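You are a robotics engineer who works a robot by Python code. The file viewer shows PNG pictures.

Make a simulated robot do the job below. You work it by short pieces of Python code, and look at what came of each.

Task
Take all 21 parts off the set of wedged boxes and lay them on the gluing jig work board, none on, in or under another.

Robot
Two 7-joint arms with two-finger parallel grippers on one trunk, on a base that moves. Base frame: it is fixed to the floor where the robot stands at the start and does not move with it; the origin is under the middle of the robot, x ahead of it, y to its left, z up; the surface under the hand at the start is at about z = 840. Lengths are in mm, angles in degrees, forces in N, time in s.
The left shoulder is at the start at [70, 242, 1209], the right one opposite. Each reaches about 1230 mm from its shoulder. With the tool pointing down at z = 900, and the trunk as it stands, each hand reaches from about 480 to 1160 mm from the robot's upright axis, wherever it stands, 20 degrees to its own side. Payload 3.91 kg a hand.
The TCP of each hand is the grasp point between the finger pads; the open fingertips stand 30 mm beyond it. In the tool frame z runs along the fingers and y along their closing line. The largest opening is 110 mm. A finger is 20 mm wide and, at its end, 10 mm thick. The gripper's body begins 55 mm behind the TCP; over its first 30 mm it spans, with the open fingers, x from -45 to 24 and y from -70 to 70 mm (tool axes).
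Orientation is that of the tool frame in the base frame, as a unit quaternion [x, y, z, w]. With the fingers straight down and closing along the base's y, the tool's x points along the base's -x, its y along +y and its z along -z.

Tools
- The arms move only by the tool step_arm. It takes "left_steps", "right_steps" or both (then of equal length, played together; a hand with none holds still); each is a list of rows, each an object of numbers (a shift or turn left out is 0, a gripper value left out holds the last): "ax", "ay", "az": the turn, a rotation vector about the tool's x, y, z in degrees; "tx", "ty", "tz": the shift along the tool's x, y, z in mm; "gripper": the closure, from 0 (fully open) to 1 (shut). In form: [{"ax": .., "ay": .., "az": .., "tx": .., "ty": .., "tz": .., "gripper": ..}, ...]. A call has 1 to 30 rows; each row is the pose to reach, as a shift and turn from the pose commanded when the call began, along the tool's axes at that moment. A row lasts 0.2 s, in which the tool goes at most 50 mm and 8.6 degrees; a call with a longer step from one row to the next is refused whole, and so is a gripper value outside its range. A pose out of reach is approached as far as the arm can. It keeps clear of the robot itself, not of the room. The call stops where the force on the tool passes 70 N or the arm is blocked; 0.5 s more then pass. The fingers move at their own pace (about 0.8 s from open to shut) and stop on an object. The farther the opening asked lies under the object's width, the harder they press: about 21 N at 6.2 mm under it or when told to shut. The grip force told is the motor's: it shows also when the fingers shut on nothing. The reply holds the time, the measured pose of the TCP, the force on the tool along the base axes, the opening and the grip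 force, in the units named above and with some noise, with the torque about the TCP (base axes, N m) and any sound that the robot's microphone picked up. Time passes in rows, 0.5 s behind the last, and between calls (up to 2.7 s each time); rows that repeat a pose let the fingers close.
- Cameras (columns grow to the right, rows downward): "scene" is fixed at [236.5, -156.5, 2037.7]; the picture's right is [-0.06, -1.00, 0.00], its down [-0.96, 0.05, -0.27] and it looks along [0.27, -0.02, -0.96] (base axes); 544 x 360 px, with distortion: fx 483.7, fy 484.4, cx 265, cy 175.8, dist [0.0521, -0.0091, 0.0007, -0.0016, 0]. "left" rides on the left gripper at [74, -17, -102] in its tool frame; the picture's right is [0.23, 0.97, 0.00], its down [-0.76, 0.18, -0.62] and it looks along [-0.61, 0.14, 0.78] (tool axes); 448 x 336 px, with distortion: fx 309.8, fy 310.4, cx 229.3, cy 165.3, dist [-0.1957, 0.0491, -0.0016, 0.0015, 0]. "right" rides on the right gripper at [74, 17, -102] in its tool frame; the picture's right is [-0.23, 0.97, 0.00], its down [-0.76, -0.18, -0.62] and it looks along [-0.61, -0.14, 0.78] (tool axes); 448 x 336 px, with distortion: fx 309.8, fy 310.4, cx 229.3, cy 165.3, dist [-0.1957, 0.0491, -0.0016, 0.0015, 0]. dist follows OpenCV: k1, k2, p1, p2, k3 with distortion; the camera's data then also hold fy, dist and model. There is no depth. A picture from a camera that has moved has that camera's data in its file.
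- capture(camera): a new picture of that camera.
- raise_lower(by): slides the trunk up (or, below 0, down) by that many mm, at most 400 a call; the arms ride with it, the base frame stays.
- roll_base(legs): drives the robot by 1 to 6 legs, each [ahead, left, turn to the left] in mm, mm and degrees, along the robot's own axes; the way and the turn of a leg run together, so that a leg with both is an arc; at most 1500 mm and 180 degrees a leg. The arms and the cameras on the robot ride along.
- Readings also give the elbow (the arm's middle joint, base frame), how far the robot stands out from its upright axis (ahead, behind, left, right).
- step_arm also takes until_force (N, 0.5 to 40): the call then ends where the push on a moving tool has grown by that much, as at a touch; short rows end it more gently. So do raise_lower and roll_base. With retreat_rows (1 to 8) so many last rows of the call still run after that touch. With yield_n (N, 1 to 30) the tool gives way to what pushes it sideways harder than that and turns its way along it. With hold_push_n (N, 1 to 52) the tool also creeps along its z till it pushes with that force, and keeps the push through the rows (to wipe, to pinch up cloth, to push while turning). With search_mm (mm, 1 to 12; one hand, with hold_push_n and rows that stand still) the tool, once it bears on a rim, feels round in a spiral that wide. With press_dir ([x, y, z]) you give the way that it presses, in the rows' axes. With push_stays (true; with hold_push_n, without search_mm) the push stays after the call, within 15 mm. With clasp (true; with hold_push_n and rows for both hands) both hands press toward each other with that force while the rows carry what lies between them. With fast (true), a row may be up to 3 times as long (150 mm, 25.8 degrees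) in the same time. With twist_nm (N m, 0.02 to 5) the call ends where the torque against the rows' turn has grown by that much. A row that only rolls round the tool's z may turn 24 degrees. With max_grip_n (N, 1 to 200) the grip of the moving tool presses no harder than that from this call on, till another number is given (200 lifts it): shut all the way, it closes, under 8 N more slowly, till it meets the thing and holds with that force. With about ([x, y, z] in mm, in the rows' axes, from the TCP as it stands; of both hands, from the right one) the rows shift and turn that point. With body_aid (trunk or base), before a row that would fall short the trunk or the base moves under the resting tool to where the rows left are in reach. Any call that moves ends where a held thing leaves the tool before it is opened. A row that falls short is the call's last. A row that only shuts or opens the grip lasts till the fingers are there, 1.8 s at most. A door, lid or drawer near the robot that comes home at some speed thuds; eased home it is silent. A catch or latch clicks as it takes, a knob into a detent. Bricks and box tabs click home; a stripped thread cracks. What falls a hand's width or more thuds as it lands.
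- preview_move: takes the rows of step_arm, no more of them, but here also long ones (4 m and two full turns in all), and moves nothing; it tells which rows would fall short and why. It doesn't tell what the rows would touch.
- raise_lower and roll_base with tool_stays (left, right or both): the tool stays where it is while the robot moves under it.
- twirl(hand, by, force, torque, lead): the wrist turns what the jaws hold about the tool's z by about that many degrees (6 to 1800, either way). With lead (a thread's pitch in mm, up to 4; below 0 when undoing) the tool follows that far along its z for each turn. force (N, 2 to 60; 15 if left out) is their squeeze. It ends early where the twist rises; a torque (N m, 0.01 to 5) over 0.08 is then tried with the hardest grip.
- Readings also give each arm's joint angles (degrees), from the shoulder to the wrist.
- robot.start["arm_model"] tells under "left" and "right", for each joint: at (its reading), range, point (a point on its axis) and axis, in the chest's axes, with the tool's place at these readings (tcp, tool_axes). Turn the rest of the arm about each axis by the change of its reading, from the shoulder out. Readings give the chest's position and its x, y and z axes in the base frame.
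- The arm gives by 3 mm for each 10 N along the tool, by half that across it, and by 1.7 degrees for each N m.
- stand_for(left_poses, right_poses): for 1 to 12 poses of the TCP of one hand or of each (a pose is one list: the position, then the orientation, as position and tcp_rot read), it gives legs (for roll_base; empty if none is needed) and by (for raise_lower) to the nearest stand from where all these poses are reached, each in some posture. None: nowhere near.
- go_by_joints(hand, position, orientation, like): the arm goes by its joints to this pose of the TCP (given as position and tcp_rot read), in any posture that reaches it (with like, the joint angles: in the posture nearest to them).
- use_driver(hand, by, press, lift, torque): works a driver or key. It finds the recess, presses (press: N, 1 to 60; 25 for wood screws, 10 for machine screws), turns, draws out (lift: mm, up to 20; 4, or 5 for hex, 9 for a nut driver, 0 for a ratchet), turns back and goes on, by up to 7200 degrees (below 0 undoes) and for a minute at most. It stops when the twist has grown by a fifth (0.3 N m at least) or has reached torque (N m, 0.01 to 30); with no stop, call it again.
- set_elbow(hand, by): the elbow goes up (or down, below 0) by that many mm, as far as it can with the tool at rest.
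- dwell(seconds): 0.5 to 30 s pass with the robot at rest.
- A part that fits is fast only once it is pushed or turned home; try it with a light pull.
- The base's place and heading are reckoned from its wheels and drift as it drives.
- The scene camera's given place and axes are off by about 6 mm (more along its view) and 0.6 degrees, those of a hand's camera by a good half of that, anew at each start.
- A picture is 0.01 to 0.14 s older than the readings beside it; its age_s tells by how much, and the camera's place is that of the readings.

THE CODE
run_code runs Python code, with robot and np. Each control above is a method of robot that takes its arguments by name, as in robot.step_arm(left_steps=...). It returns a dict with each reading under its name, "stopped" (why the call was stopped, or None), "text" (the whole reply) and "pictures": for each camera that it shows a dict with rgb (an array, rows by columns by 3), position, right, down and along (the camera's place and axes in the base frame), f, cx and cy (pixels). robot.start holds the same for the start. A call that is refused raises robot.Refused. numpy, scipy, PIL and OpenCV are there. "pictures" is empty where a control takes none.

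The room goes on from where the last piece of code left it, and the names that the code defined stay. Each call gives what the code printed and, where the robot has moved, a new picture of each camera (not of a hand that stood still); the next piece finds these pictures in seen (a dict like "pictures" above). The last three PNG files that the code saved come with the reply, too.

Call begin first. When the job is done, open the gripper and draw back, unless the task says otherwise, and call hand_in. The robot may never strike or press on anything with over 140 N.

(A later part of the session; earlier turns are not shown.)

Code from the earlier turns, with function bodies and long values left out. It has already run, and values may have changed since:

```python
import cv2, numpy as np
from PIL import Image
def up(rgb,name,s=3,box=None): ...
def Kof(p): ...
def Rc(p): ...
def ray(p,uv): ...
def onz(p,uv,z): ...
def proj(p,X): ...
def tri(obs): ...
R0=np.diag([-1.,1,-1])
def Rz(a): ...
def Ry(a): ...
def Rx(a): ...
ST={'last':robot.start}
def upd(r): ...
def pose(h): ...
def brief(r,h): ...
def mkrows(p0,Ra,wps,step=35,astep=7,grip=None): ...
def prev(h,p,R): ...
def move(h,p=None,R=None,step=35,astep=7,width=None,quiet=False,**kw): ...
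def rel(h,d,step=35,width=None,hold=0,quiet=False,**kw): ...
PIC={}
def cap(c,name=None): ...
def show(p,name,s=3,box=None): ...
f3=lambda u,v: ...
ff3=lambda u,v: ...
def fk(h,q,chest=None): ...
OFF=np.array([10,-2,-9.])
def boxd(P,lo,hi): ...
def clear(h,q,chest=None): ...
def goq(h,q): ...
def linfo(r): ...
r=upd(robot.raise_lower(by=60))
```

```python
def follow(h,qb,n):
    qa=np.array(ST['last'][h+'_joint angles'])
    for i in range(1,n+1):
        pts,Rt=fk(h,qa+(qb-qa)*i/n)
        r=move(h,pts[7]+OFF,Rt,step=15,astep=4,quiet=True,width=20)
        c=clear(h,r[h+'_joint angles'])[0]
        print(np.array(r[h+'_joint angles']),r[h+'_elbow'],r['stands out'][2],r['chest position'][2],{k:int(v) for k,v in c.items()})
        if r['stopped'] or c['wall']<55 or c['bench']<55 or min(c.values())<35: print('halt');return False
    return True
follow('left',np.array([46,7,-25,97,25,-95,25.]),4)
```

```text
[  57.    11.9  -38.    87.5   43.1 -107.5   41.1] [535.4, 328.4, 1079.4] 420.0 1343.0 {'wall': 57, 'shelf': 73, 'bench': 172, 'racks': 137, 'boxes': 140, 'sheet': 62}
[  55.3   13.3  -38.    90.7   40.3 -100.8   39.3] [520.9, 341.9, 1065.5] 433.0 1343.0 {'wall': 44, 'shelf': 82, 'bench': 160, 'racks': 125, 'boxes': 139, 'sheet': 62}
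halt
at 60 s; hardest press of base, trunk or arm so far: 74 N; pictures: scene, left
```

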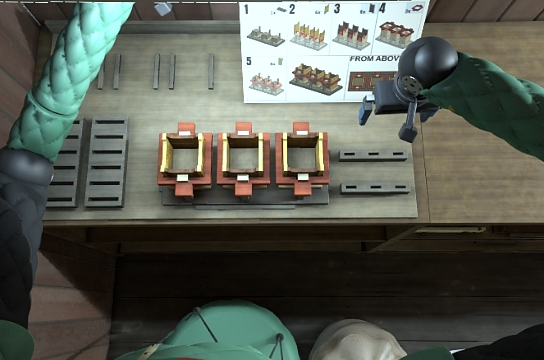

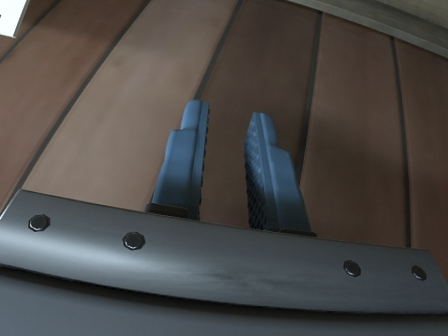

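```python
def follow(h,qb,n):
    qa=np.array(ST['last'][h+'_joint angles'])
    for i in range(1,n+1):
        for k in range(3):
            e=ST['last'][h+'_elbow']
            if e[1]<308: break
            r=upd(robot.set_elbow(hand=h,by=-float(np.clip((e[1]-290)*0.45,8,30))))
            if r['stopped']: print(r['text']); return False
        pts,Rt=fk(h,qa+(qb-qa)*i/n)
        r=move(h,pts[7]+OFF,Rt,step=15,astep=4,quiet=True,width=20)
        c=clear(h,r[h+'_joint angles'])[0]
        print(np.array(r[h+'_joint angles']),r[h+'_elbow'],r['stands out'][2],r['chest position'][2],{k:int(v) for k,v in c.items()})
        if r['stopped'] or c['wall']<45 or c['bench']<60 or min(c.values())<35: print('halt');return False
    return True
follow('left',np.array([46,7,-25,100,25,-80,25.]),4)
```

```text
[ 50.5   7.9 -29.6  92.9  31.7 -98.   31.2] [504.6, 298.9, 1028.4] 380.0 1343.8 {'wall': 92, 'shelf': 79, 'bench': 122, 'racks': 87, 'boxes': 100, 'sheet': 58}
[ 49.1   8.3 -28.7  95.8  30.3 -90.9  29.8] [496.2, 302.9, 1017.0] 382.0 1343.8 {'wall': 88, 'shelf': 78, 'bench': 112, 'racks': 78, 'boxes': 100, 'sheet': 69}
[ 48.3   8.7 -28.3  97.5  28.8 -84.8  28.2] [492.0, 304.3, 1010.4] 386.0 1343.8 {'wall': 84, 'shelf': 78, 'bench': 106, 'racks': 73, 'boxes': 102, 'sheet': 83}
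[ 46.7   9.4 -27.4 100.3  26.5 -78.   27.2] [481.6, 312.0, 1001.2] 392.0 1343.7 {'wall': 77, 'shelf': 81, 'bench': 96, 'racks': 65, 'boxes': 103, 'sheet': 103}
at 66 s; hardest press of base, trunk or arm so far: 74 N; pictures: scene, left
```

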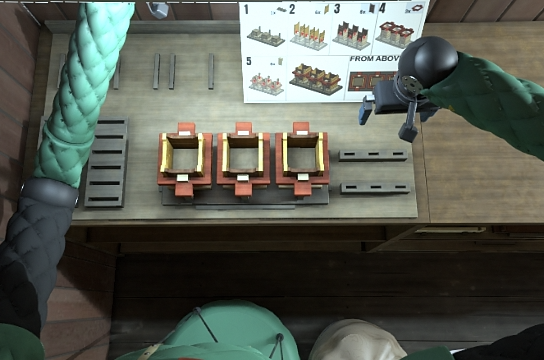

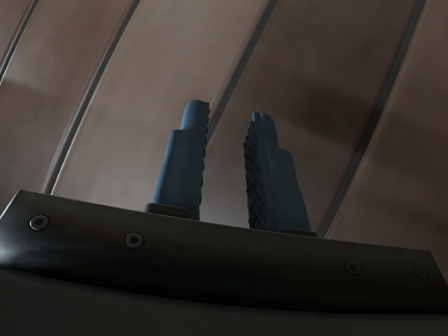

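```python
r=move('right',[582,-420,1070],R0)
r=upd(robot.raise_lower(by=30)); linfo(r)
if follow('left',np.array([40,7,-22,102,20,-72,20.]),2):
    r=upd(robot.raise_lower(by=30)); linfo(r)
    follow('left',np.array([18,6,-10,122,10,-70,10.]),6)
```

```text
right p [ 578.8 -419.2 1071.4] F [-1.1, 0.8, 0.3] T [-0.02, 0.02, 0.0] w 110.1 g 0.0 elb [241.0, -748.0, 1450.7] stop None
  Lq [46.8, 9.2, -27.3, 100.2, 26.4, -78.2, 27.1] elb [482.5, 310.1, 1031.7] chest [11.3, -5.1, 1373.7] [962.0, 270.0, 390.0, 846.0] []
[ 43.2   8.3 -24.8 101.   23.1 -74.   23.6] [463.4, 302.9, 1002.5] 381.0 1374.1 {'wall': 88, 'shelf': 78, 'bench': 101, 'racks': 76, 'boxes': 103, 'sheet': 122}
[ 41.    9.7 -24.6 102.1  21.4 -70.5  22.8] [446.5, 315.0, 991.3] 396.0 1374.8 {'wall': 75, 'shelf': 99, 'bench': 90, 'racks': 72, 'boxes': 105, 'sheet': 120}
  Lq [41.0, 9.4, -24.3, 102.1, 21.3, -70.7, 22.5] elb [446.9, 317.5, 1020.1] chest [12.1, -6.1, 1402.6] [966.0, 270.0, 393.0, 847.0] []
[ 36.9   8.3 -21.4 105.5  19.3 -70.4  19.7] [421.7, 307.3, 997.2] 382.0 1404.1 {'wall': 87, 'shelf': 86, 'bench': 98, 'racks': 88, 'boxes': 105, 'sheet': 139}
[ 33.6   9.8 -20.7 108.7  17.8 -69.2  20.2] [395.4, 322.8, 977.7] 398.0 1404.1 {'wall': 74, 'shelf': 105, 'bench': 92, 'racks': 93, 'boxes': 107, 'sheet': 142}
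[ 28.7   5.5 -15.4 111.6  14.8 -69.9  13.8] [362.0, 284.0, 948.0] 354.0 1403.5 {'wall': 112, 'shelf': 123, 'bench': 88, 'racks': 104, 'boxes': 78, 'sheet': 146}
[ 25.5   7.4 -14.6 115.1  14.1 -69.2  13.5] [337.4, 299.0, 934.8] 374.0 1403.5 {'wall': 95, 'shelf': 137, 'bench': 100, 'racks': 112, 'boxes': 91, 'sheet': 161}
[ 22.    8.7 -13.7 118.4  12.5 -68.5  14. ] [304.7, 314.3, 921.4] 387.0 1403.5 {'wall': 84, 'shelf': 153, 'bench': 118, 'racks': 122, 'boxes': 97, 'sheet': 175}
[ 17.2   3.7  -8.5 121.8   9.9 -69.    7.4] [265.7, 272.0, 900.9] 335.0 1403.9 {'wall': 130, 'shelf': 166, 'bench': 128, 'racks': 132, 'boxes': 80, 'sheet': 192}
at 81 s; hardest press of base, trunk or arm so far: 74 N; pictures: scene, right, left
```

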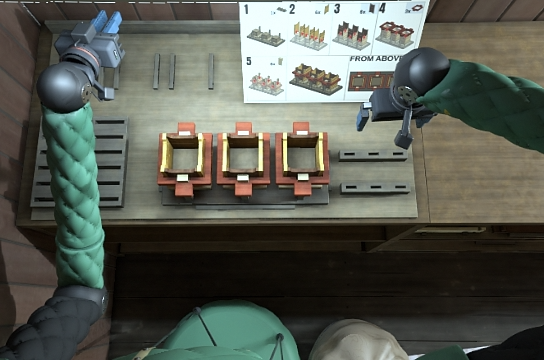

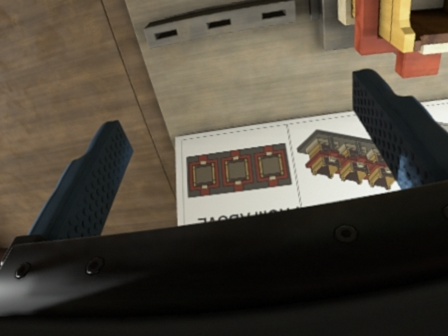

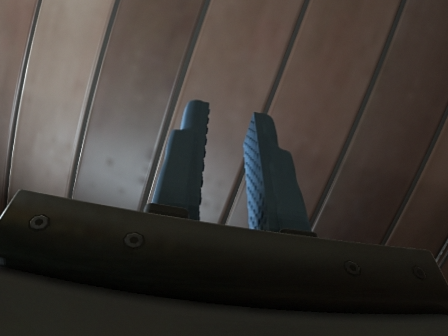

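```python
W2=[np.array([17.2,3.7,-8.5,121.8,9.9,-69,7.4]),np.array([0,4,-3,133,5,-60,3.]),np.array([-15,4,0,137,0,-70,0.]),np.array([-22,4,0,136,0,-100,0.]),np.array([-27,4,0,128,0,-100,0.])]
for a,b in zip(W2[:-1],W2[1:]):
    for s in (0.33,.67,1):
        c,pts,Rt=clear('left',a+(b-a)*s); print(pts[3],pts[5],pts[7],{k:int(v) for k,v in c.items()})
ok=follow('left',W2[1],4)
```

```text
[214.6 272.5 883.5] [ 589.3  202.9 1210.7] [ 764.3  165.3 1146.9] {'wall': 130, 'shelf': 199, 'bench': 145, 'racks': 147, 'boxes': 85, 'sheet': 210}
[160.9 274.8 871.6] [ 548.4  218.1 1186.8] [ 726.4  189.2 1126.8] {'wall': 130, 'shelf': 232, 'bench': 163, 'racks': 164, 'boxes': 85, 'sheet': 235}
[107.8 276.9 865.4] [ 507.   232.  1168.2] [ 687.4  211.8 1111.9] {'wall': 131, 'shelf': 263, 'bench': 182, 'racks': 156, 'boxes': 91, 'sheet': 265}
[ 61.1 277.6 864.1] [ 479.6  239.  1142.2] [ 652.7  226.9 1064.6] {'wall': 127, 'shelf': 300, 'bench': 159, 'racks': 124, 'boxes': 62, 'sheet': 289}
[ 13.1 278.4 867.1] [ 449.7  246.  1118.3] [ 612.4  242.5 1020.1] {'wall': 117, 'shelf': 336, 'bench': 130, 'racks': 99, 'boxes': 58, 'sheet': 319}
[-33.1 279.1 874. ] [ 419.2  252.6 1098.1] [569.2 257.6 981.5] {'wall': 108, 'shelf': 369, 'bench': 110, 'racks': 75, 'boxes': 60, 'sheet': 353}
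[-54.4 279.1 878.6] [ 408.2  252.7 1082. ] [529.3 259.9 935.8] {'wall': 108, 'shelf': 388, 'bench': 61, 'racks': 26, 'boxes': 60, 'sheet': 378}
[-76.2 279.1 884.2] [ 396.   252.9 1065.9] [481.3 262.1 896.4] {'wall': 108, 'shelf': 408, 'bench': 19, 'racks': 6, 'boxes': 66, 'sheet': 411}
[-97.  279.2 890.5] [ 383.5  253.1 1050.7] [429.9 263.9 866.8] {'wall': 109, 'shelf': 428, 'bench': 17, 'racks': 62, 'boxes': 81, 'sheet': 445}
[-111.8  279.2  895.5] [ 380.1  254.3 1020.1] [412.6 265.5 833.2] {'wall': 108, 'shelf': 456, 'bench': 36, 'racks': 73, 'boxes': 89, 'sheet': 454}
[-126.8  279.2  901.1] [374.  255.7 988.2] [392.  267.2 799.4] {'wall': 107, 'shelf': 487, 'bench': 45, 'racks': 83, 'boxes': 99, 'sheet': 466}
[-141.2  279.2  906.9] [365.5 257.  957.1] [369.3 268.8 767.5] {'wall': 106, 'shelf': 507, 'bench': 55, 'racks': 94, 'boxes': 111, 'sheet': 480}
[ 12.6   4.7  -7.8 124.7   8.4 -65.6   7.2] [225.2, 280.6, 886.1] 346.0 1405.1 {'wall': 122, 'shelf': 193, 'bench': 143, 'racks': 146, 'boxes': 86, 'sheet': 205}
[  8.7   5.9  -6.7 127.    8.  -63.4   7.1] [188.7, 294.7, 877.6] 359.0 1405.1 {'wall': 112, 'shelf': 217, 'bench': 154, 'racks': 157, 'boxes': 84, 'sheet': 222}
[  4.2   6.2  -5.8 129.9   5.2 -60.8   7.3] [146.1, 297.3, 868.9] 361.0 1405.6 {'wall': 110, 'shelf': 243, 'bench': 170, 'racks': 167, 'boxes': 85, 'sheet': 243}
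[  0.    7.4  -4.6 132.7   4.9 -58.7   7.1] [107.9, 309.9, 865.9] 374.0 1404.5 {'wall': 100, 'shelf': 265, 'bench': 184, 'racks': 154, 'boxes': 90, 'sheet': 265}
at 85 s; hardest press of base, trunk or arm so far: 74 N; pictures: scene, left
```

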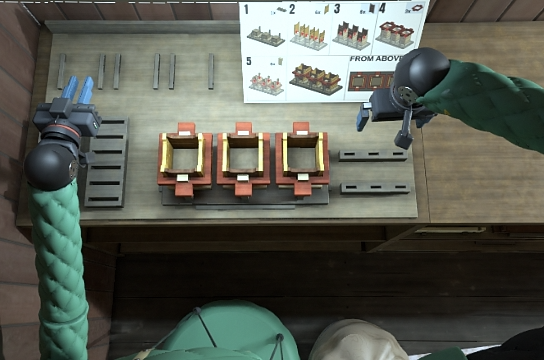

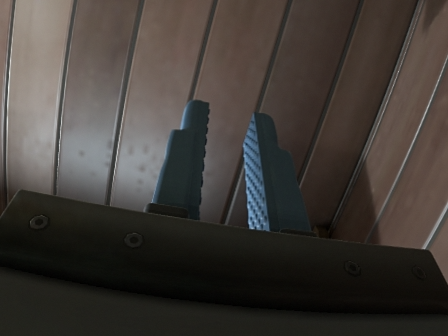

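```python
for s5 in (70,-70):
    print(s5,fk('left',[-15,4,0,137,s5,-60,0])[1][:,2]*10)
W2=[np.array(ST['last']['left_joint angles']),np.array([-14,4,-2,136,5,-45,3.]),np.array([-27,4,0,136,25,-45,0.]),np.array([-29,4,0,136,70,-75,0.]),np.array([-29,4,0,105,70,-80,0.])]
for a,b in zip(W2[:-1],W2[1:]):
    for s in (0.33,.67,1):
        c,pts,Rt=clear('left',a+(b-a)*s); print(pts[3],pts[5],pts[7],{k:int(v) for k,v in c.items()})
```

```text
70 [ 5.6 -8.2 -0.4]
-70 [6.  8.  0.7]
[ 62.2 297.5 866.4] [ 480.4  234.9 1140.7] [ 662.2  213.1 1090. ] {'wall': 112, 'shelf': 295, 'bench': 166, 'racks': 131, 'boxes': 72, 'sheet': 273}
[ 17.3 287.2 867.6] [ 453.2  236.6 1117.1] [ 636.3  215.8 1070.4] {'wall': 125, 'shelf': 325, 'bench': 143, 'racks': 108, 'boxes': 59, 'sheet': 284}
[-26.  277.3 872.6] [ 425.5  238.3 1096.6] [ 609.7  219.5 1053.7] {'wall': 134, 'shelf': 353, 'bench': 124, 'racks': 91, 'boxes': 50, 'sheet': 298}
[-65.6 277.8 881.1] [ 402.3  243.1 1071.6] [ 581.3  211.1 1016.2] {'wall': 138, 'shelf': 390, 'bench': 96, 'racks': 75, 'boxes': 32, 'sheet': 306}
[-105.6  278.3  892.8] [ 376.6  248.  1047.7] [548.9 202.7 981.6] {'wall': 140, 'shelf': 425, 'bench': 79, 'racks': 69, 'boxes': 22, 'sheet': 319}
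[-143.5  278.8  907.2] [ 349.8  252.8 1026.5] [514.8 195.  952.1] {'wall': 141, 'shelf': 457, 'bench': 68, 'racks': 33, 'boxes': 13, 'sheet': 337}
[-149.2  278.8  909.6] [ 345.5  252.8 1023.4] [483.7 153.5 938.7] {'wall': 141, 'shelf': 465, 'bench': 41, 'racks': 6, 'boxes': -15, 'sheet': 340}
[-155.   278.8  912.2] [ 341.1  252.8 1020.2] [442.5 112.3 942.3] {'wall': 142, 'shelf': 470, 'bench': 34, 'racks': 44, 'boxes': 12, 'sheet': 360}
[-160.7  278.8  914.8] [ 336.7  252.8 1017.2] [396.2  81.2 961.2] {'wall': 142, 'shelf': 471, 'bench': 59, 'racks': 98, 'boxes': 39, 'sheet': 388}
[-160.7  278.8  914.8] [349.  257.8 928.9] [394.1  86.2 860.9] {'wall': 142, 'shelf': 510, 'bench': 38, 'racks': 83, 'boxes': 53, 'sheet': 394}
[-160.7  278.8  914.8] [345.  263.5 837.2] [373.1  91.9 760.7] {'wall': 142, 'shelf': 510, 'bench': 54, 'racks': 102, 'boxes': 74, 'sheet': 407}
[-160.7  278.8  914.8] [325.1 269.5 750.4] [335.7  97.8 669.7] {'wall': 137, 'shelf': 510, 'bench': 77, 'racks': 125, 'boxes': 97, 'sheet': 436}
at 85 s; hardest press of base, trunk or arm so far: 74 N; pictures: none, as the robot has not moved
```

```python
W2=[np.array(ST['last']['left_joint angles']),np.array([-12,4,-2,136,20,-40,0.]),np.array([-18,4,0,136,70,-45,-45.]),np.array([-29,4,0,136,85,-80,-60.]),np.array([-29,4,0,102,80,-85,-60.])]
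mn=999
for a,b in zip(W2[:-1],W2[1:]):
    for s in (0.33,.67,1):
        c,pts,Rt=clear('left',a+(b-a)*s); print(pts[3],pts[5],pts[7],{k:int(v) for k,v in c.items()}); mn=min(mn,min(c.values()))
print(mn)
if mn>38:
    ok=follow('left',W2[1],3) and follow('left',W2[2],4)
```

```text
[ 68.4 297.5 866.4] [ 483.3  234.9 1145.4] [ 665.   199.9 1102. ] {'wall': 112, 'shelf': 288, 'bench': 173, 'racks': 138, 'boxes': 78, 'sheet': 260}
[ 29.9 287.2 866.6] [ 459.7  236.6 1126. ] [ 641.9  191.8 1095.9] {'wall': 124, 'shelf': 308, 'bench': 159, 'racks': 124, 'boxes': 67, 'sheet': 262}
[ -7.4 277.3 869.7] [ 435.8  238.3 1108.9] [ 618.4  188.3 1092.7] {'wall': 136, 'shelf': 321, 'bench': 148, 'racks': 114, 'boxes': 59, 'sheet': 271}
[-25.8 277.7 872.6] [ 425.8  243.1 1097. ] [ 596.9  161.7 1081.7] {'wall': 136, 'shelf': 339, 'bench': 137, 'racks': 103, 'boxes': 47, 'sheet': 267}
[-44.7 278.2 876.3] [ 415.1  248.  1085. ] [ 570.2  138.2 1080.4] {'wall': 137, 'shelf': 355, 'bench': 129, 'racks': 99, 'boxes': 37, 'sheet': 277}
[-62.9 278.6 880.5] [ 404.3  252.7 1073.8] [ 541.5  122.  1088.2] {'wall': 137, 'shelf': 359, 'bench': 126, 'racks': 100, 'boxes': 37, 'sheet': 298}
[-95.9 278.7 889.7] [ 383.2  252.7 1053.7] [ 491.4   96.6 1049.7] {'wall': 139, 'shelf': 399, 'bench': 105, 'racks': 97, 'boxes': 7, 'sheet': 303}
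[-129.2  278.8  901.4] [ 360.2  252.8 1034.4] [ 430.9   77.  1019.6] {'wall': 140, 'shelf': 438, 'bench': 105, 'racks': 112, 'boxes': -15, 'sheet': 325}
[-160.7  278.8  914.8] [ 336.7  252.8 1017.2] [366.5  65.9 999.9] {'wall': 142, 'shelf': 474, 'bench': 124, 'racks': 122, 'boxes': 30, 'sheet': 366}
[-160.7  278.8  914.8] [349.3 258.3 920.3] [372.5  72.1 890. ] {'wall': 142, 'shelf': 510, 'bench': 22, 'racks': 62, 'boxes': 29, 'sheet': 368}
[-160.7  278.8  914.8] [342.3 264.7 819.9] [355.   79.5 779. ] {'wall': 141, 'shelf': 510, 'bench': 32, 'racks': 78, 'boxes': 53, 'sheet': 393}
[-160.7  278.8  914.8] [316.3 271.3 725.8] [316.1  87.4 678.1] {'wall': 136, 'shelf': 510, 'bench': 71, 'racks': 116, 'boxes': 99, 'sheet': 439}
-15.0
at 85 s; hardest press of base, trunk or arm so far: 74 N; pictures: none, as the robot has not moved
```

```python
r=move('right',[560,-430,1080],R0)
r=upd(robot.raise_lower(by=60)); linfo(r); brief(r,'right')
W2=[np.array(ST['last']['left_joint angles']),np.array([-14,4,-2,136,10,-45,0.]),np.array([-27,4,0,137,10,-45,0.]),np.array([-29,4,0,136,5,-100,0.]),np.array([-29,4,0,110,0,-80,0.])]
mn=999
for a,b in zip(W2[:-1],W2[1:]):
    for s in (0.25,.5,.75,1):
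        c,pts,Rt=clear('left',a+(b-a)*s); print(pts[3],pts[5],pts[7],{k:int(v) for k,v in c.items()}); mn=min(mn,min(c.values()))
print(mn)
```

```text
right p [ 561.4 -429.4 1079.8] F [0.6, -0.9, 0.0] T [0.0, 0.0, -0.01] w 110.1 g 0.1 elb [244.3, -741.9, 1504.5] stop None
  Lq [0.2, 7.0, -4.4, 132.9, 5.0, -59.2, 6.6] elb [107.8, 303.9, 928.5] chest [8.6, -4.6, 1461.6] [718.0, 270.0, 369.0, 847.0] []
right p [ 559.8 -429.7 1138.8] F [0.2, 0.1, 1.0] T [-0.01, -0.03, -0.01] w 110.1 g 0.0 elb [242.8, -744.5, 1562.8] stop None
[ 75.4 297.9 923.5] [ 487.9  235.2 1206. ] [ 668.9  210.  1154.1] {'wall': 111, 'shelf': 231, 'bench': 230, 'racks': 195, 'boxes': 111, 'sheet': 269}
[ 42.  291.3 923.4] [ 468.4  236.4 1187.2] [ 649.9  208.7 1138.4] {'wall': 120, 'shelf': 255, 'bench': 213, 'racks': 178, 'boxes': 100, 'sheet': 273}
[  8.5 284.7 925.5] [ 448.   237.7 1169.7] [ 630.1  208.2 1124.2] {'wall': 128, 'shelf': 278, 'bench': 196, 'racks': 161, 'boxes': 91, 'sheet': 280}
[-24.7 278.  929.7] [ 426.9  239.1 1153.6] [ 609.6  208.7 1111.4] {'wall': 136, 'shelf': 300, 'bench': 182, 'racks': 148, 'boxes': 85, 'sheet': 290}
[-54.8 278.4 935.9] [ 408.6  242.6 1136.5] [ 589.1  213.8 1084.8] {'wall': 137, 'shelf': 327, 'bench': 161, 'racks': 132, 'boxes': 67, 'sheet': 304}
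[-84.4 278.8 943.7] [ 389.4  246.1 1120.5] [ 567.3  218.9 1059.4] {'wall': 134, 'shelf': 353, 'bench': 144, 'racks': 123, 'boxes': 52, 'sheet': 320}
[-113.6  279.1  953.2] [ 369.5  249.6 1105.7] [ 544.1  224.  1035.4] {'wall': 130, 'shelf': 379, 'bench': 132, 'racks': 122, 'boxes': 45, 'sheet': 337}
[-142.1  279.5  964.3] [ 348.8  253.1 1092. ] [ 519.8  229.  1012.7] {'wall': 127, 'shelf': 404, 'bench': 127, 'racks': 108, 'boxes': 47, 'sheet': 356}
[-146.5  279.5  966.2] [ 346.2  253.2 1087.6] [491.8 231.  967.5] {'wall': 127, 'shelf': 419, 'bench': 94, 'racks': 59, 'boxes': 48, 'sheet': 377}
[-150.8  279.5  968.1] [ 343.6  253.3 1083.1] [454.5 235.3 929.9] {'wall': 125, 'shelf': 424, 'bench': 55, 'racks': 41, 'boxes': 53, 'sheet': 408}
[-155.1  279.5  970. ] [ 340.9  253.4 1078.7] [410.1 241.2 902.2] {'wall': 123, 'shelf': 430, 'bench': 48, 'racks': 78, 'boxes': 81, 'sheet': 448}
[-159.4  279.5  972. ] [ 338.1  253.5 1074.3] [361.2 248.  885.8] {'wall': 120, 'shelf': 435, 'bench': 91, 'racks': 133, 'boxes': 115, 'sheet': 484}
[-159.4  279.5  972. ] [ 347.7  256.6 1018.5] [366.1 255.2 829.3] {'wall': 114, 'shelf': 475, 'bench': 84, 'racks': 113, 'boxes': 113, 'sheet': 482}
[-159.4  279.5  972. ] [350.9 260.  961.9] [364.6 262.8 772.4] {'wall': 109, 'shelf': 506, 'bench': 64, 'racks': 106, 'boxes': 116, 'sheet': 485}
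[-159.4  279.5  972. ] [347.7 263.5 905.3] [356.6 270.7 715.6] {'wall': 103, 'shelf': 506, 'bench': 63, 'racks': 108, 'boxes': 125, 'sheet': 493}
[-159.4  279.5  972. ] [338.1 267.3 849.5] [342.2 278.8 659.9] {'wall': 97, 'shelf': 506, 'bench': 74, 'racks': 119, 'boxes': 138, 'sheet': 507}
41.35341276902069
at 87 s; hardest press of base, trunk or arm so far: 74 N; pictures: scene, right, left
```

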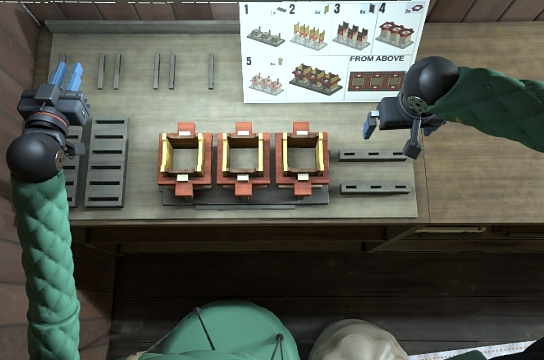

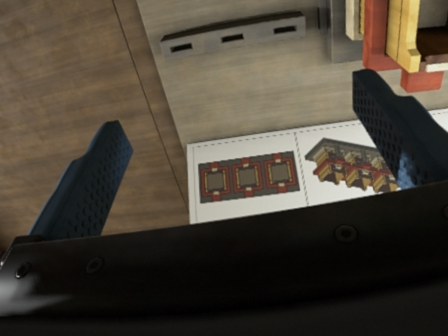

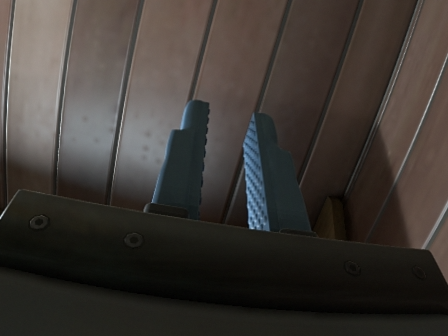

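```python
def follow(h,qb,n):
    qa=np.array(ST['last'][h+'_joint angles'])
    for i in range(1,n+1):
        for k in range(3):
            e=ST['last'][h+'_elbow']
            if e[1]<312: break
            r=upd(robot.set_elbow(hand=h,by=-float(np.clip((e[1]-290)*0.3,6,20))))
            if r['stopped']: print(r['text']); return False
        pts,Rt=fk(h,qa+(qb-qa)*i/n)
        r=move(h,pts[7]+OFF,Rt,step=15,astep=4,quiet=True,width=20)
        c=clear(h,r[h+'_joint angles'])[0]
        print(np.array(r[h+'_joint angles']),r[h+'_elbow'],r['stands out'][1:3],r['chest position'][2],{k:int(v) for k,v in c.items()})
        if r['stopped'] or c['wall']<55 or min(c.values())<30: print('halt');return False
    return True
ok=follow('left',W2[1],3) and follow('left',W2[2],4)
```

```text
[ -4.7   7.5  -4.4 133.3   6.1 -52.8   6.4] [64.3, 308.9, 927.5] [270.0, 375.0] 1462.5 {'wall': 101, 'shelf': 243, 'bench': 220, 'racks': 185, 'boxes': 104, 'sheet': 268}
[ -8.9   7.8  -4.3 134.5   6.6 -48.9   6.5] [25.8, 310.0, 926.2] [270.0, 377.0] 1462.5 {'wall': 100, 'shelf': 270, 'bench': 201, 'racks': 166, 'boxes': 93, 'sheet': 276}
[-14.    8.3  -4.2 135.4   6.8 -42.8   6.2] [-21.0, 318.7, 933.8] [270.0, 382.0] 1462.5 {'wall': 98, 'shelf': 303, 'bench': 177, 'racks': 144, 'boxes': 84, 'sheet': 289}
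[-17.5   3.7  -1.2 135.3  10.7 -42.8  -1. ] [-55.4, 273.9, 942.5] [270.0, 335.0] 1463.6 {'wall': 136, 'shelf': 331, 'bench': 156, 'racks': 127, 'boxes': 66, 'sheet': 304}
[-20.6   4.2  -0.8 135.3  10.8 -42.7  -0.8] [-83.3, 280.0, 948.3] [270.0, 340.0] 1463.6 {'wall': 132, 'shelf': 358, 'bench': 137, 'racks': 116, 'boxes': 51, 'sheet': 320}
[-23.9   3.5   0.  135.8  11.3 -43.1  -1.5] [-114.7, 272.5, 954.7] [270.0, 333.0] 1463.3 {'wall': 129, 'shelf': 384, 'bench': 127, 'racks': 116, 'boxes': 46, 'sheet': 338}
[-26.7   3.4   0.3 136.1  10.9 -43.8  -1.2] [-137.5, 273.5, 966.2] [270.0, 333.0] 1464.4 {'wall': 128, 'shelf': 405, 'bench': 124, 'racks': 108, 'boxes': 46, 'sheet': 353}
at 95 s; hardest press of base, trunk or arm so far: 74 N; pictures: scene, left
```

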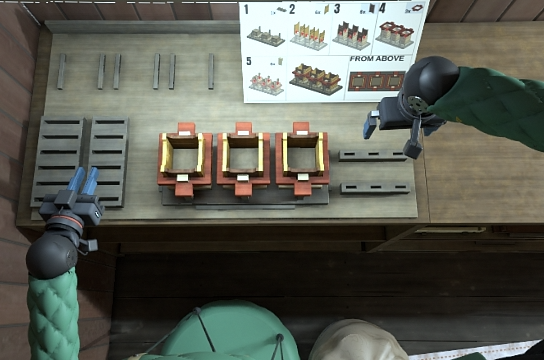

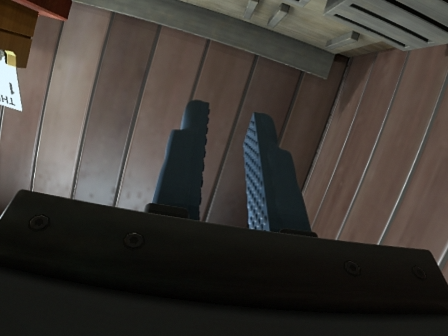

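```python
ok=follow('left',np.array([-28.5,4,0,136,8,-72,0.]),2); PIC['l1']=cap('left'); up(PIC['l1']['rgb'][::-1,::-1].copy(),'a.png',3)
if ok: ok=follow('left',W2[3],2); PIC['l2']=cap('left'); up(PIC['l2']['rgb'][::-1,::-1].copy(),'b.png',3)
```

```text
[-27.6   3.9  -0.2 135.1   9.3 -56.5  -0.4] [-147.6, 276.7, 969.2] [270.0, 338.0] 1464.4 {'wall': 130, 'shelf': 428, 'bench': 85, 'racks': 50, 'boxes': 44, 'sheet': 373}
[-28.3   4.6  -0.5 135.4   7.8 -70.9   0.9] [-149.5, 286.3, 974.9] [270.0, 345.0] 1464.4 {'wall': 128, 'shelf': 432, 'bench': 47, 'racks': 38, 'boxes': 49, 'sheet': 407}
[-28.6   5.3  -0.7 135.    6.9 -84.3   1.4] [-156.2, 292.0, 973.5] [270.0, 352.0] 1464.7 {'wall': 125, 'shelf': 436, 'bench': 43, 'racks': 77, 'boxes': 78, 'sheet': 446}
[-28.9   6.   -1.3 135.3   6.2 -98.5   2.6] [-157.0, 298.7, 976.9] [270.0, 360.0] 1464.7 {'wall': 124, 'shelf': 437, 'bench': 89, 'racks': 131, 'boxes': 113, 'sheet': 482}
at 101 s; hardest press of base, trunk or arm so far: 74 N; pictures: scene, left, a.png, b.png
```

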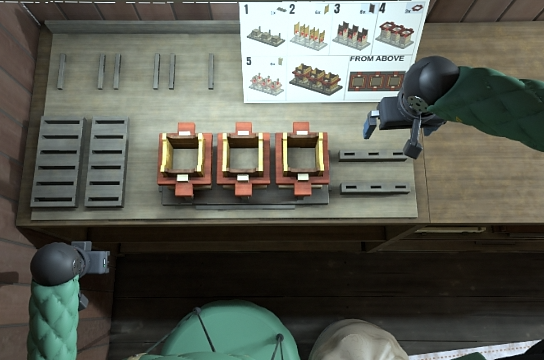

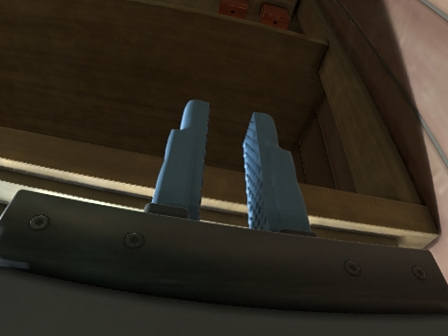

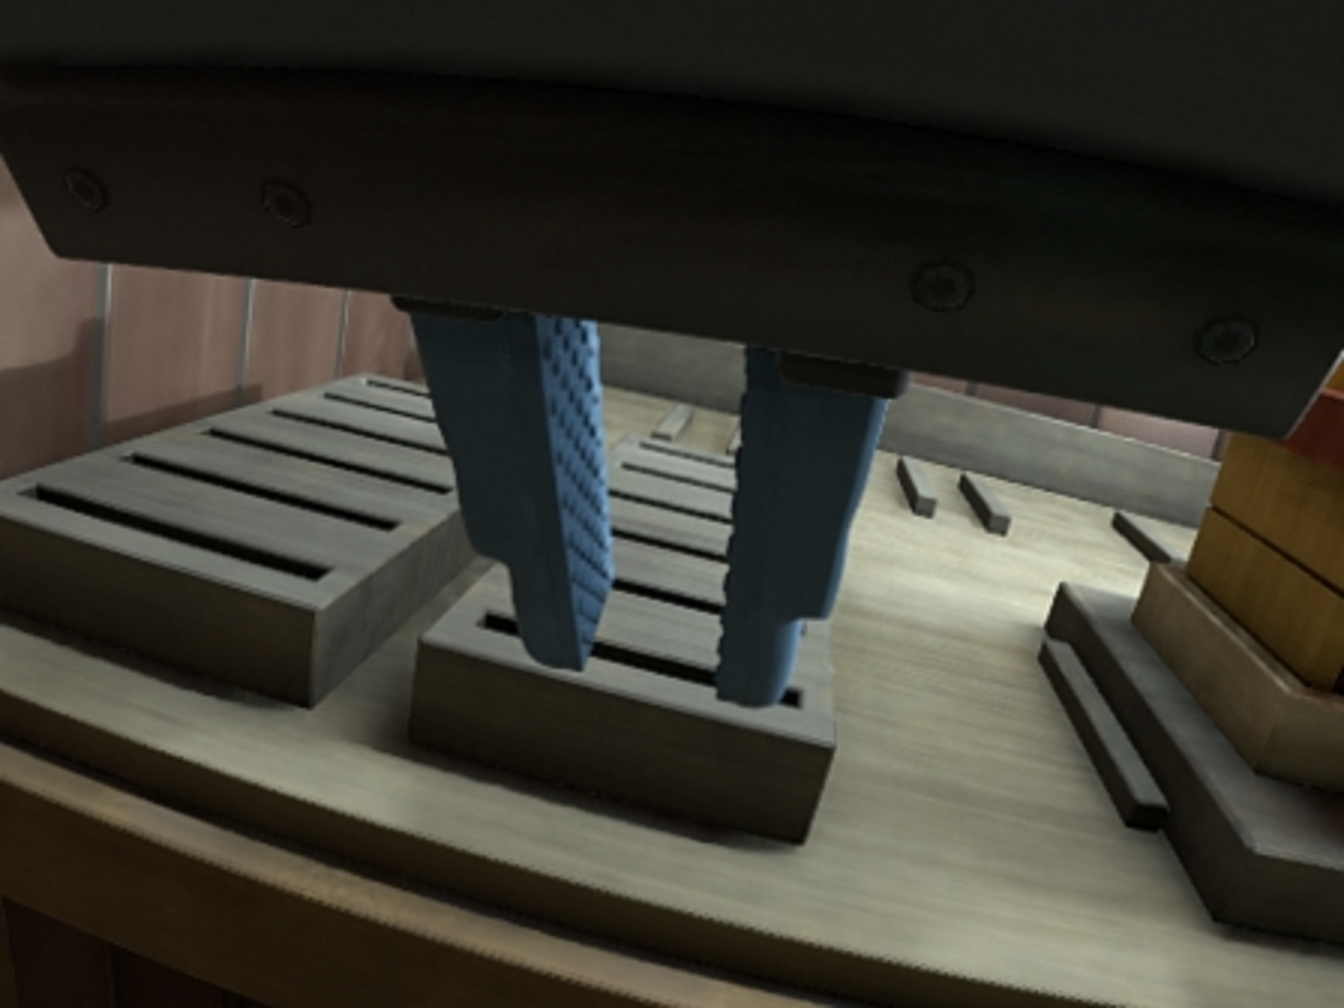

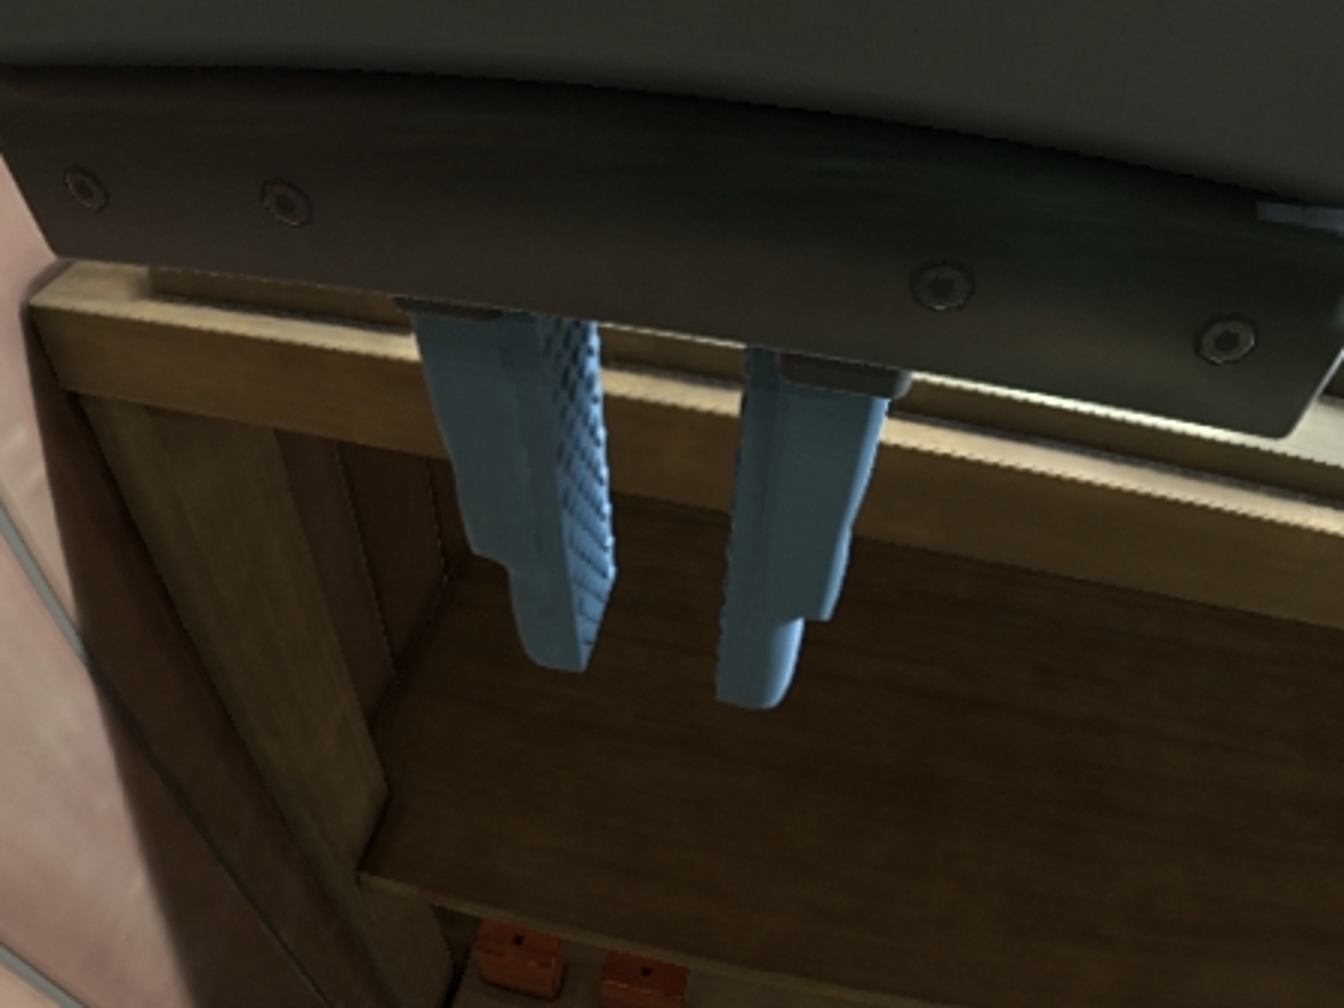

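```python
ok=follow('left',np.array([-29,4,0,112,0,-82,0.]),5)
if ok:
    r=upd(robot.raise_lower(by=-80)); linfo(r); brief(r,'right'); brief(r,'left'); print(r['right_joint angles'])
PIC['S1']=cap('scene'); up(PIC['S1']['rgb'],'a.png',4,(10,0,430,230))
```

```text
[-28.7   6.2  -1.3 130.    5.6 -94.    2.5] [-156.1, 298.3, 975.4] [270.0, 362.0] 1464.7 {'wall': 118, 'shelf': 467, 'bench': 79, 'racks': 113, 'boxes': 109, 'sheet': 478}
[-28.5   6.5  -1.8 125.    4.1 -90.8   2.7] [-155.7, 301.3, 974.6] [270.0, 365.0] 1464.7 {'wall': 114, 'shelf': 501, 'bench': 65, 'racks': 105, 'boxes': 110, 'sheet': 479}
[-28.7   6.2  -1.5 120.8   3.5 -87.6   2.5] [-157.1, 299.8, 975.3] [270.0, 362.0] 1464.5 {'wall': 109, 'shelf': 510, 'bench': 63, 'racks': 104, 'boxes': 115, 'sheet': 484}
[-28.3   6.2  -1.9 115.7   2.  -84.4   3. ] [-152.7, 298.1, 974.1] [270.0, 361.0] 1464.5 {'wall': 106, 'shelf': 510, 'bench': 59, 'racks': 104, 'boxes': 119, 'sheet': 488}
[-28.4   6.5  -2.1 111.    1.4 -81.    2.9] [-154.0, 302.0, 975.0] [270.0, 365.0] 1464.5 {'wall': 101, 'shelf': 510, 'bench': 68, 'racks': 113, 'boxes': 131, 'sheet': 499}
  Lq [-28.4, 6.2, -1.9, 111.0, 1.2, -81.0, 2.6] elb [-150.6, 300.2, 893.7] chest [4.3, -5.8, 1384.4] [627.0, 270.0, 362.0, 845.0] []
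right p [ 558.9 -428.3 1059.4] F [1.0, 0.3, -0.7] T [-0.03, 0.0, 0.0] w 110.1 g 0.0 elb [250.0, -744.2, 1487.8] stop None
left p [343.1 276.  601. ] F [0.7, 0.5, -0.4] T [0.01, 0.0, -0.03] w 20.5 g 0.0 elb [-150.6, 300.2, 893.7] stop None
[-51.1, 110.3, 27.9, 126.6, -94.9, 62.5, -129.1]
at 108 s; hardest press of base, trunk or arm so far: 74 N; pictures: scene, right, left, a.png
```

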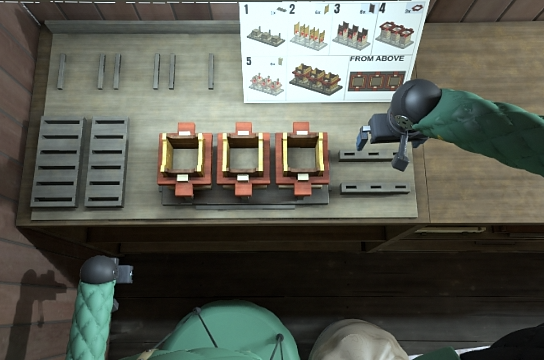

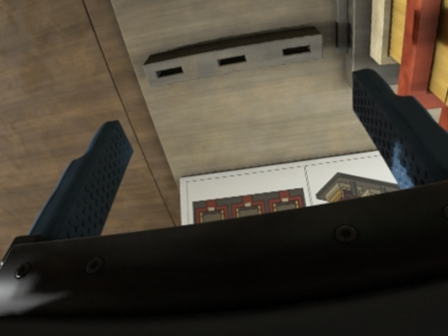

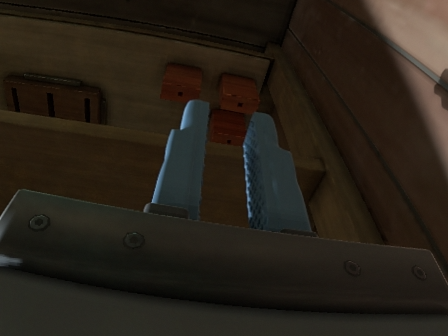

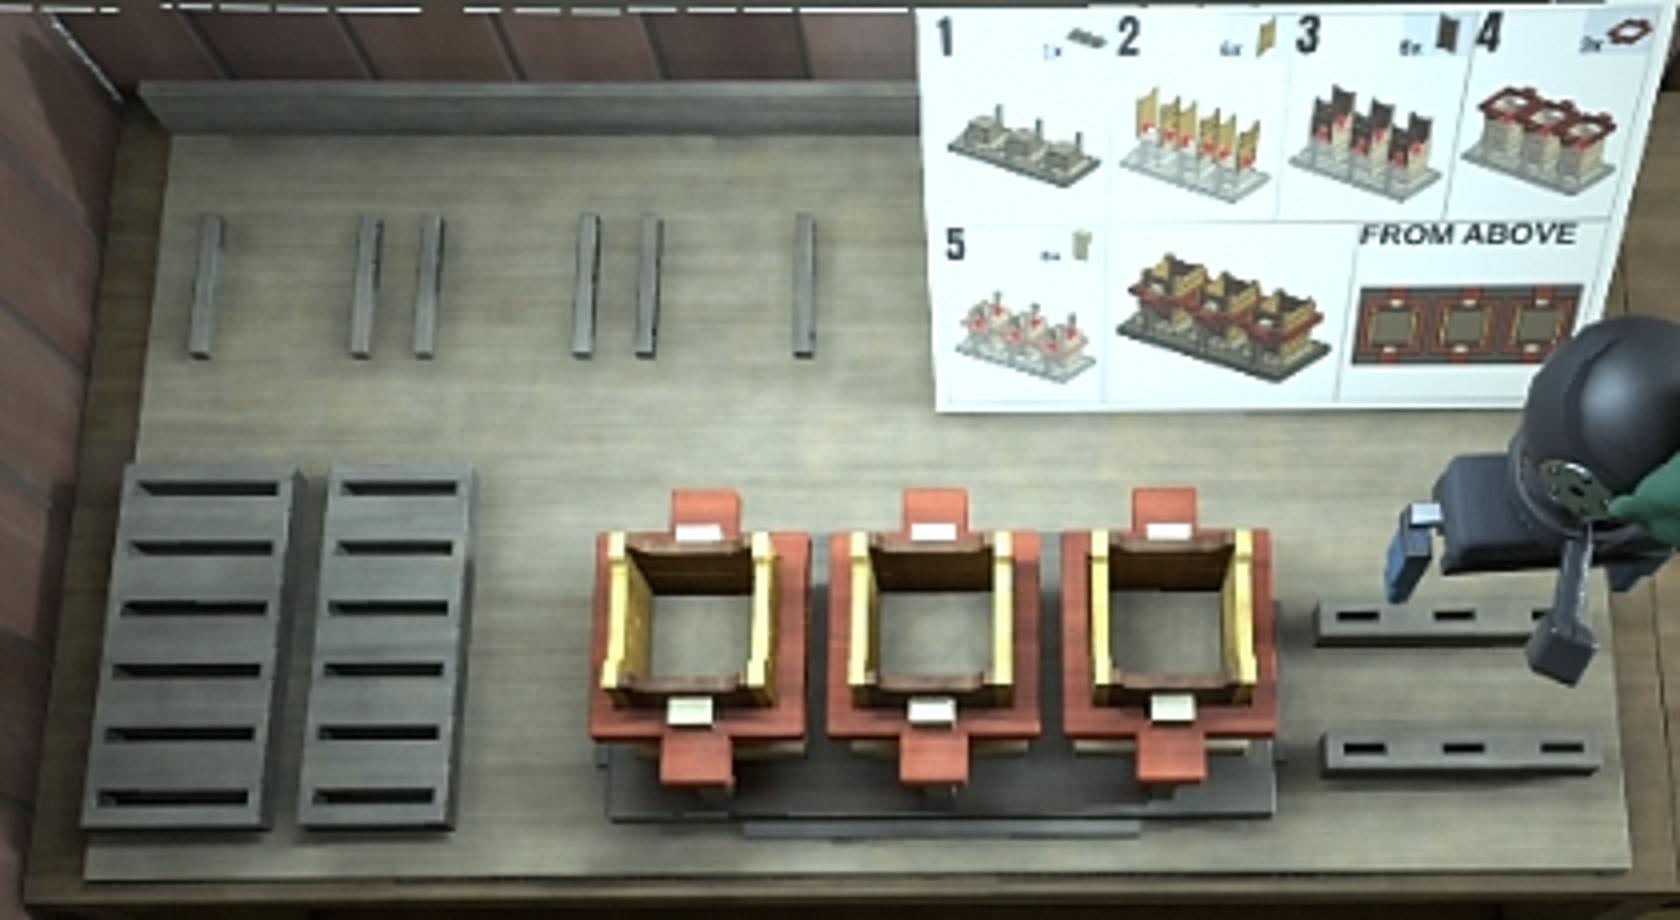

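```python
def rinfo(r): print('   Rq',np.array(r['right_joint angles']),'elb',r['right_elbow'],'chest',r['chest position'])
views=[('c0',[520,-450,1000],Rz(0)@R0),('c1',[530,-480,1020],Rz(25)@R0),('c2',[520,-420,1060],Rz(-45)@Ry(10)@R0),('c3',[560,-420,1070],Rz(-90)@Ry(10)@R0),('c4',[610,-420,1060],Rz(-135)@Ry(5)@R0),('c5',[610,-450,1000],Rz(-180)@R0)]
for n,p_,R_ in views:
    r=move('right',p_,R_); rinfo(r)
    if r['stopped']: break
    upd(robot.dwell(seconds=0.5)); PIC[n]=cap('right')
def mosaic(ims,name,cols=2,s=1.5,h=250):
    ims=[cv2.resize(i[:h],None,fx=s,fy=s,interpolation=cv2.INTER_CUBIC) for i in ims]
    while len(ims)%cols: ims.append(np.zeros_like(ims[0]))
    Image.fromarray(np.vstack([np.hstack(ims[i:i+cols]) for i in range(0,len(ims),cols)])).save(name)
mosaic([PIC[v[0]]['rgb'] for v in views],'a.png')
```

```text
right p [ 521.1 -451.1 1000.2] F [-0.5, -0.3, -0.2] T [0.02, 0.01, -0.02] w 110.1 g 0.0 elb [238.4, -753.5, 1473.4] stop None
   Rq [ -51.9  108.4   20.2  127.5 -102.1   57.1 -127.7] elb [238.4, -753.5, 1473.4] chest [4.8, -5.5, 1386.0]
right p [ 530.4 -480.  1019.8] F [-0.2, -0.2, 0.1] T [0.02, -0.01, 0.0] w 110.1 g 0.0 elb [206.8, -761.9, 1467.8] stop None
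   Rq [ -45.7  105.2   17.2  125.9  -99.2   59.8 -158.2] elb [206.8, -761.9, 1467.8] chest [4.4, -5.0, 1385.0]
right p [ 519.8 -420.6 1059.3] F [0.8, 0.5, 0.2] T [0.01, 0.01, -0.01] w 110.1 g 0.0 elb [229.6, -748.5, 1490.1] stop None
   Rq [-46.6 109.1  22.1 127.7 -84.8  61.7 -89.9] elb [229.6, -748.5, 1490.1] chest [4.8, -4.0, 1384.6]
right p [ 559.7 -419.9 1069.7] F [0.9, -0.5, 0.6] T [0.0, 0.01, 0.0] w 110.1 g 0.0 elb [227.7, -750.5, 1495.4] stop None
   Rq [-45.2 109.2  22.2 125.9 -85.5  54.9 -46.3] elb [227.7, -750.5, 1495.4] chest [4.7, -4.3, 1384.1]
right p [ 610.8 -420.2 1059.8] F [0.3, -0.1, 0.4] T [-0.04, 0.01, 0.01] w 110.1 g 0.0 elb [288.1, -717.7, 1528.5] stop None
   Rq [-49.5 117.3  24.  122.  -90.2  51.7   4.4] elb [288.1, -717.7, 1528.5] chest [5.6, -3.7, 1382.7]
right p [ 609.9 -449.9  999.9] F [-0.6, -0.5, 0.5] T [0.01, 0.01, 0.0] w 110.1 g 0.1 elb [323.4, -702.6, 1518.2] stop None
   Rq [-54.9 120.3  21.5 117.7 -91.   49.5  47.8] elb [323.4, -702.6, 1518.2] chest [6.0, -3.6, 1383.2]
at 121 s; hardest press of base, trunk or arm so far: 74 N; pictures: scene, right, a.png
```

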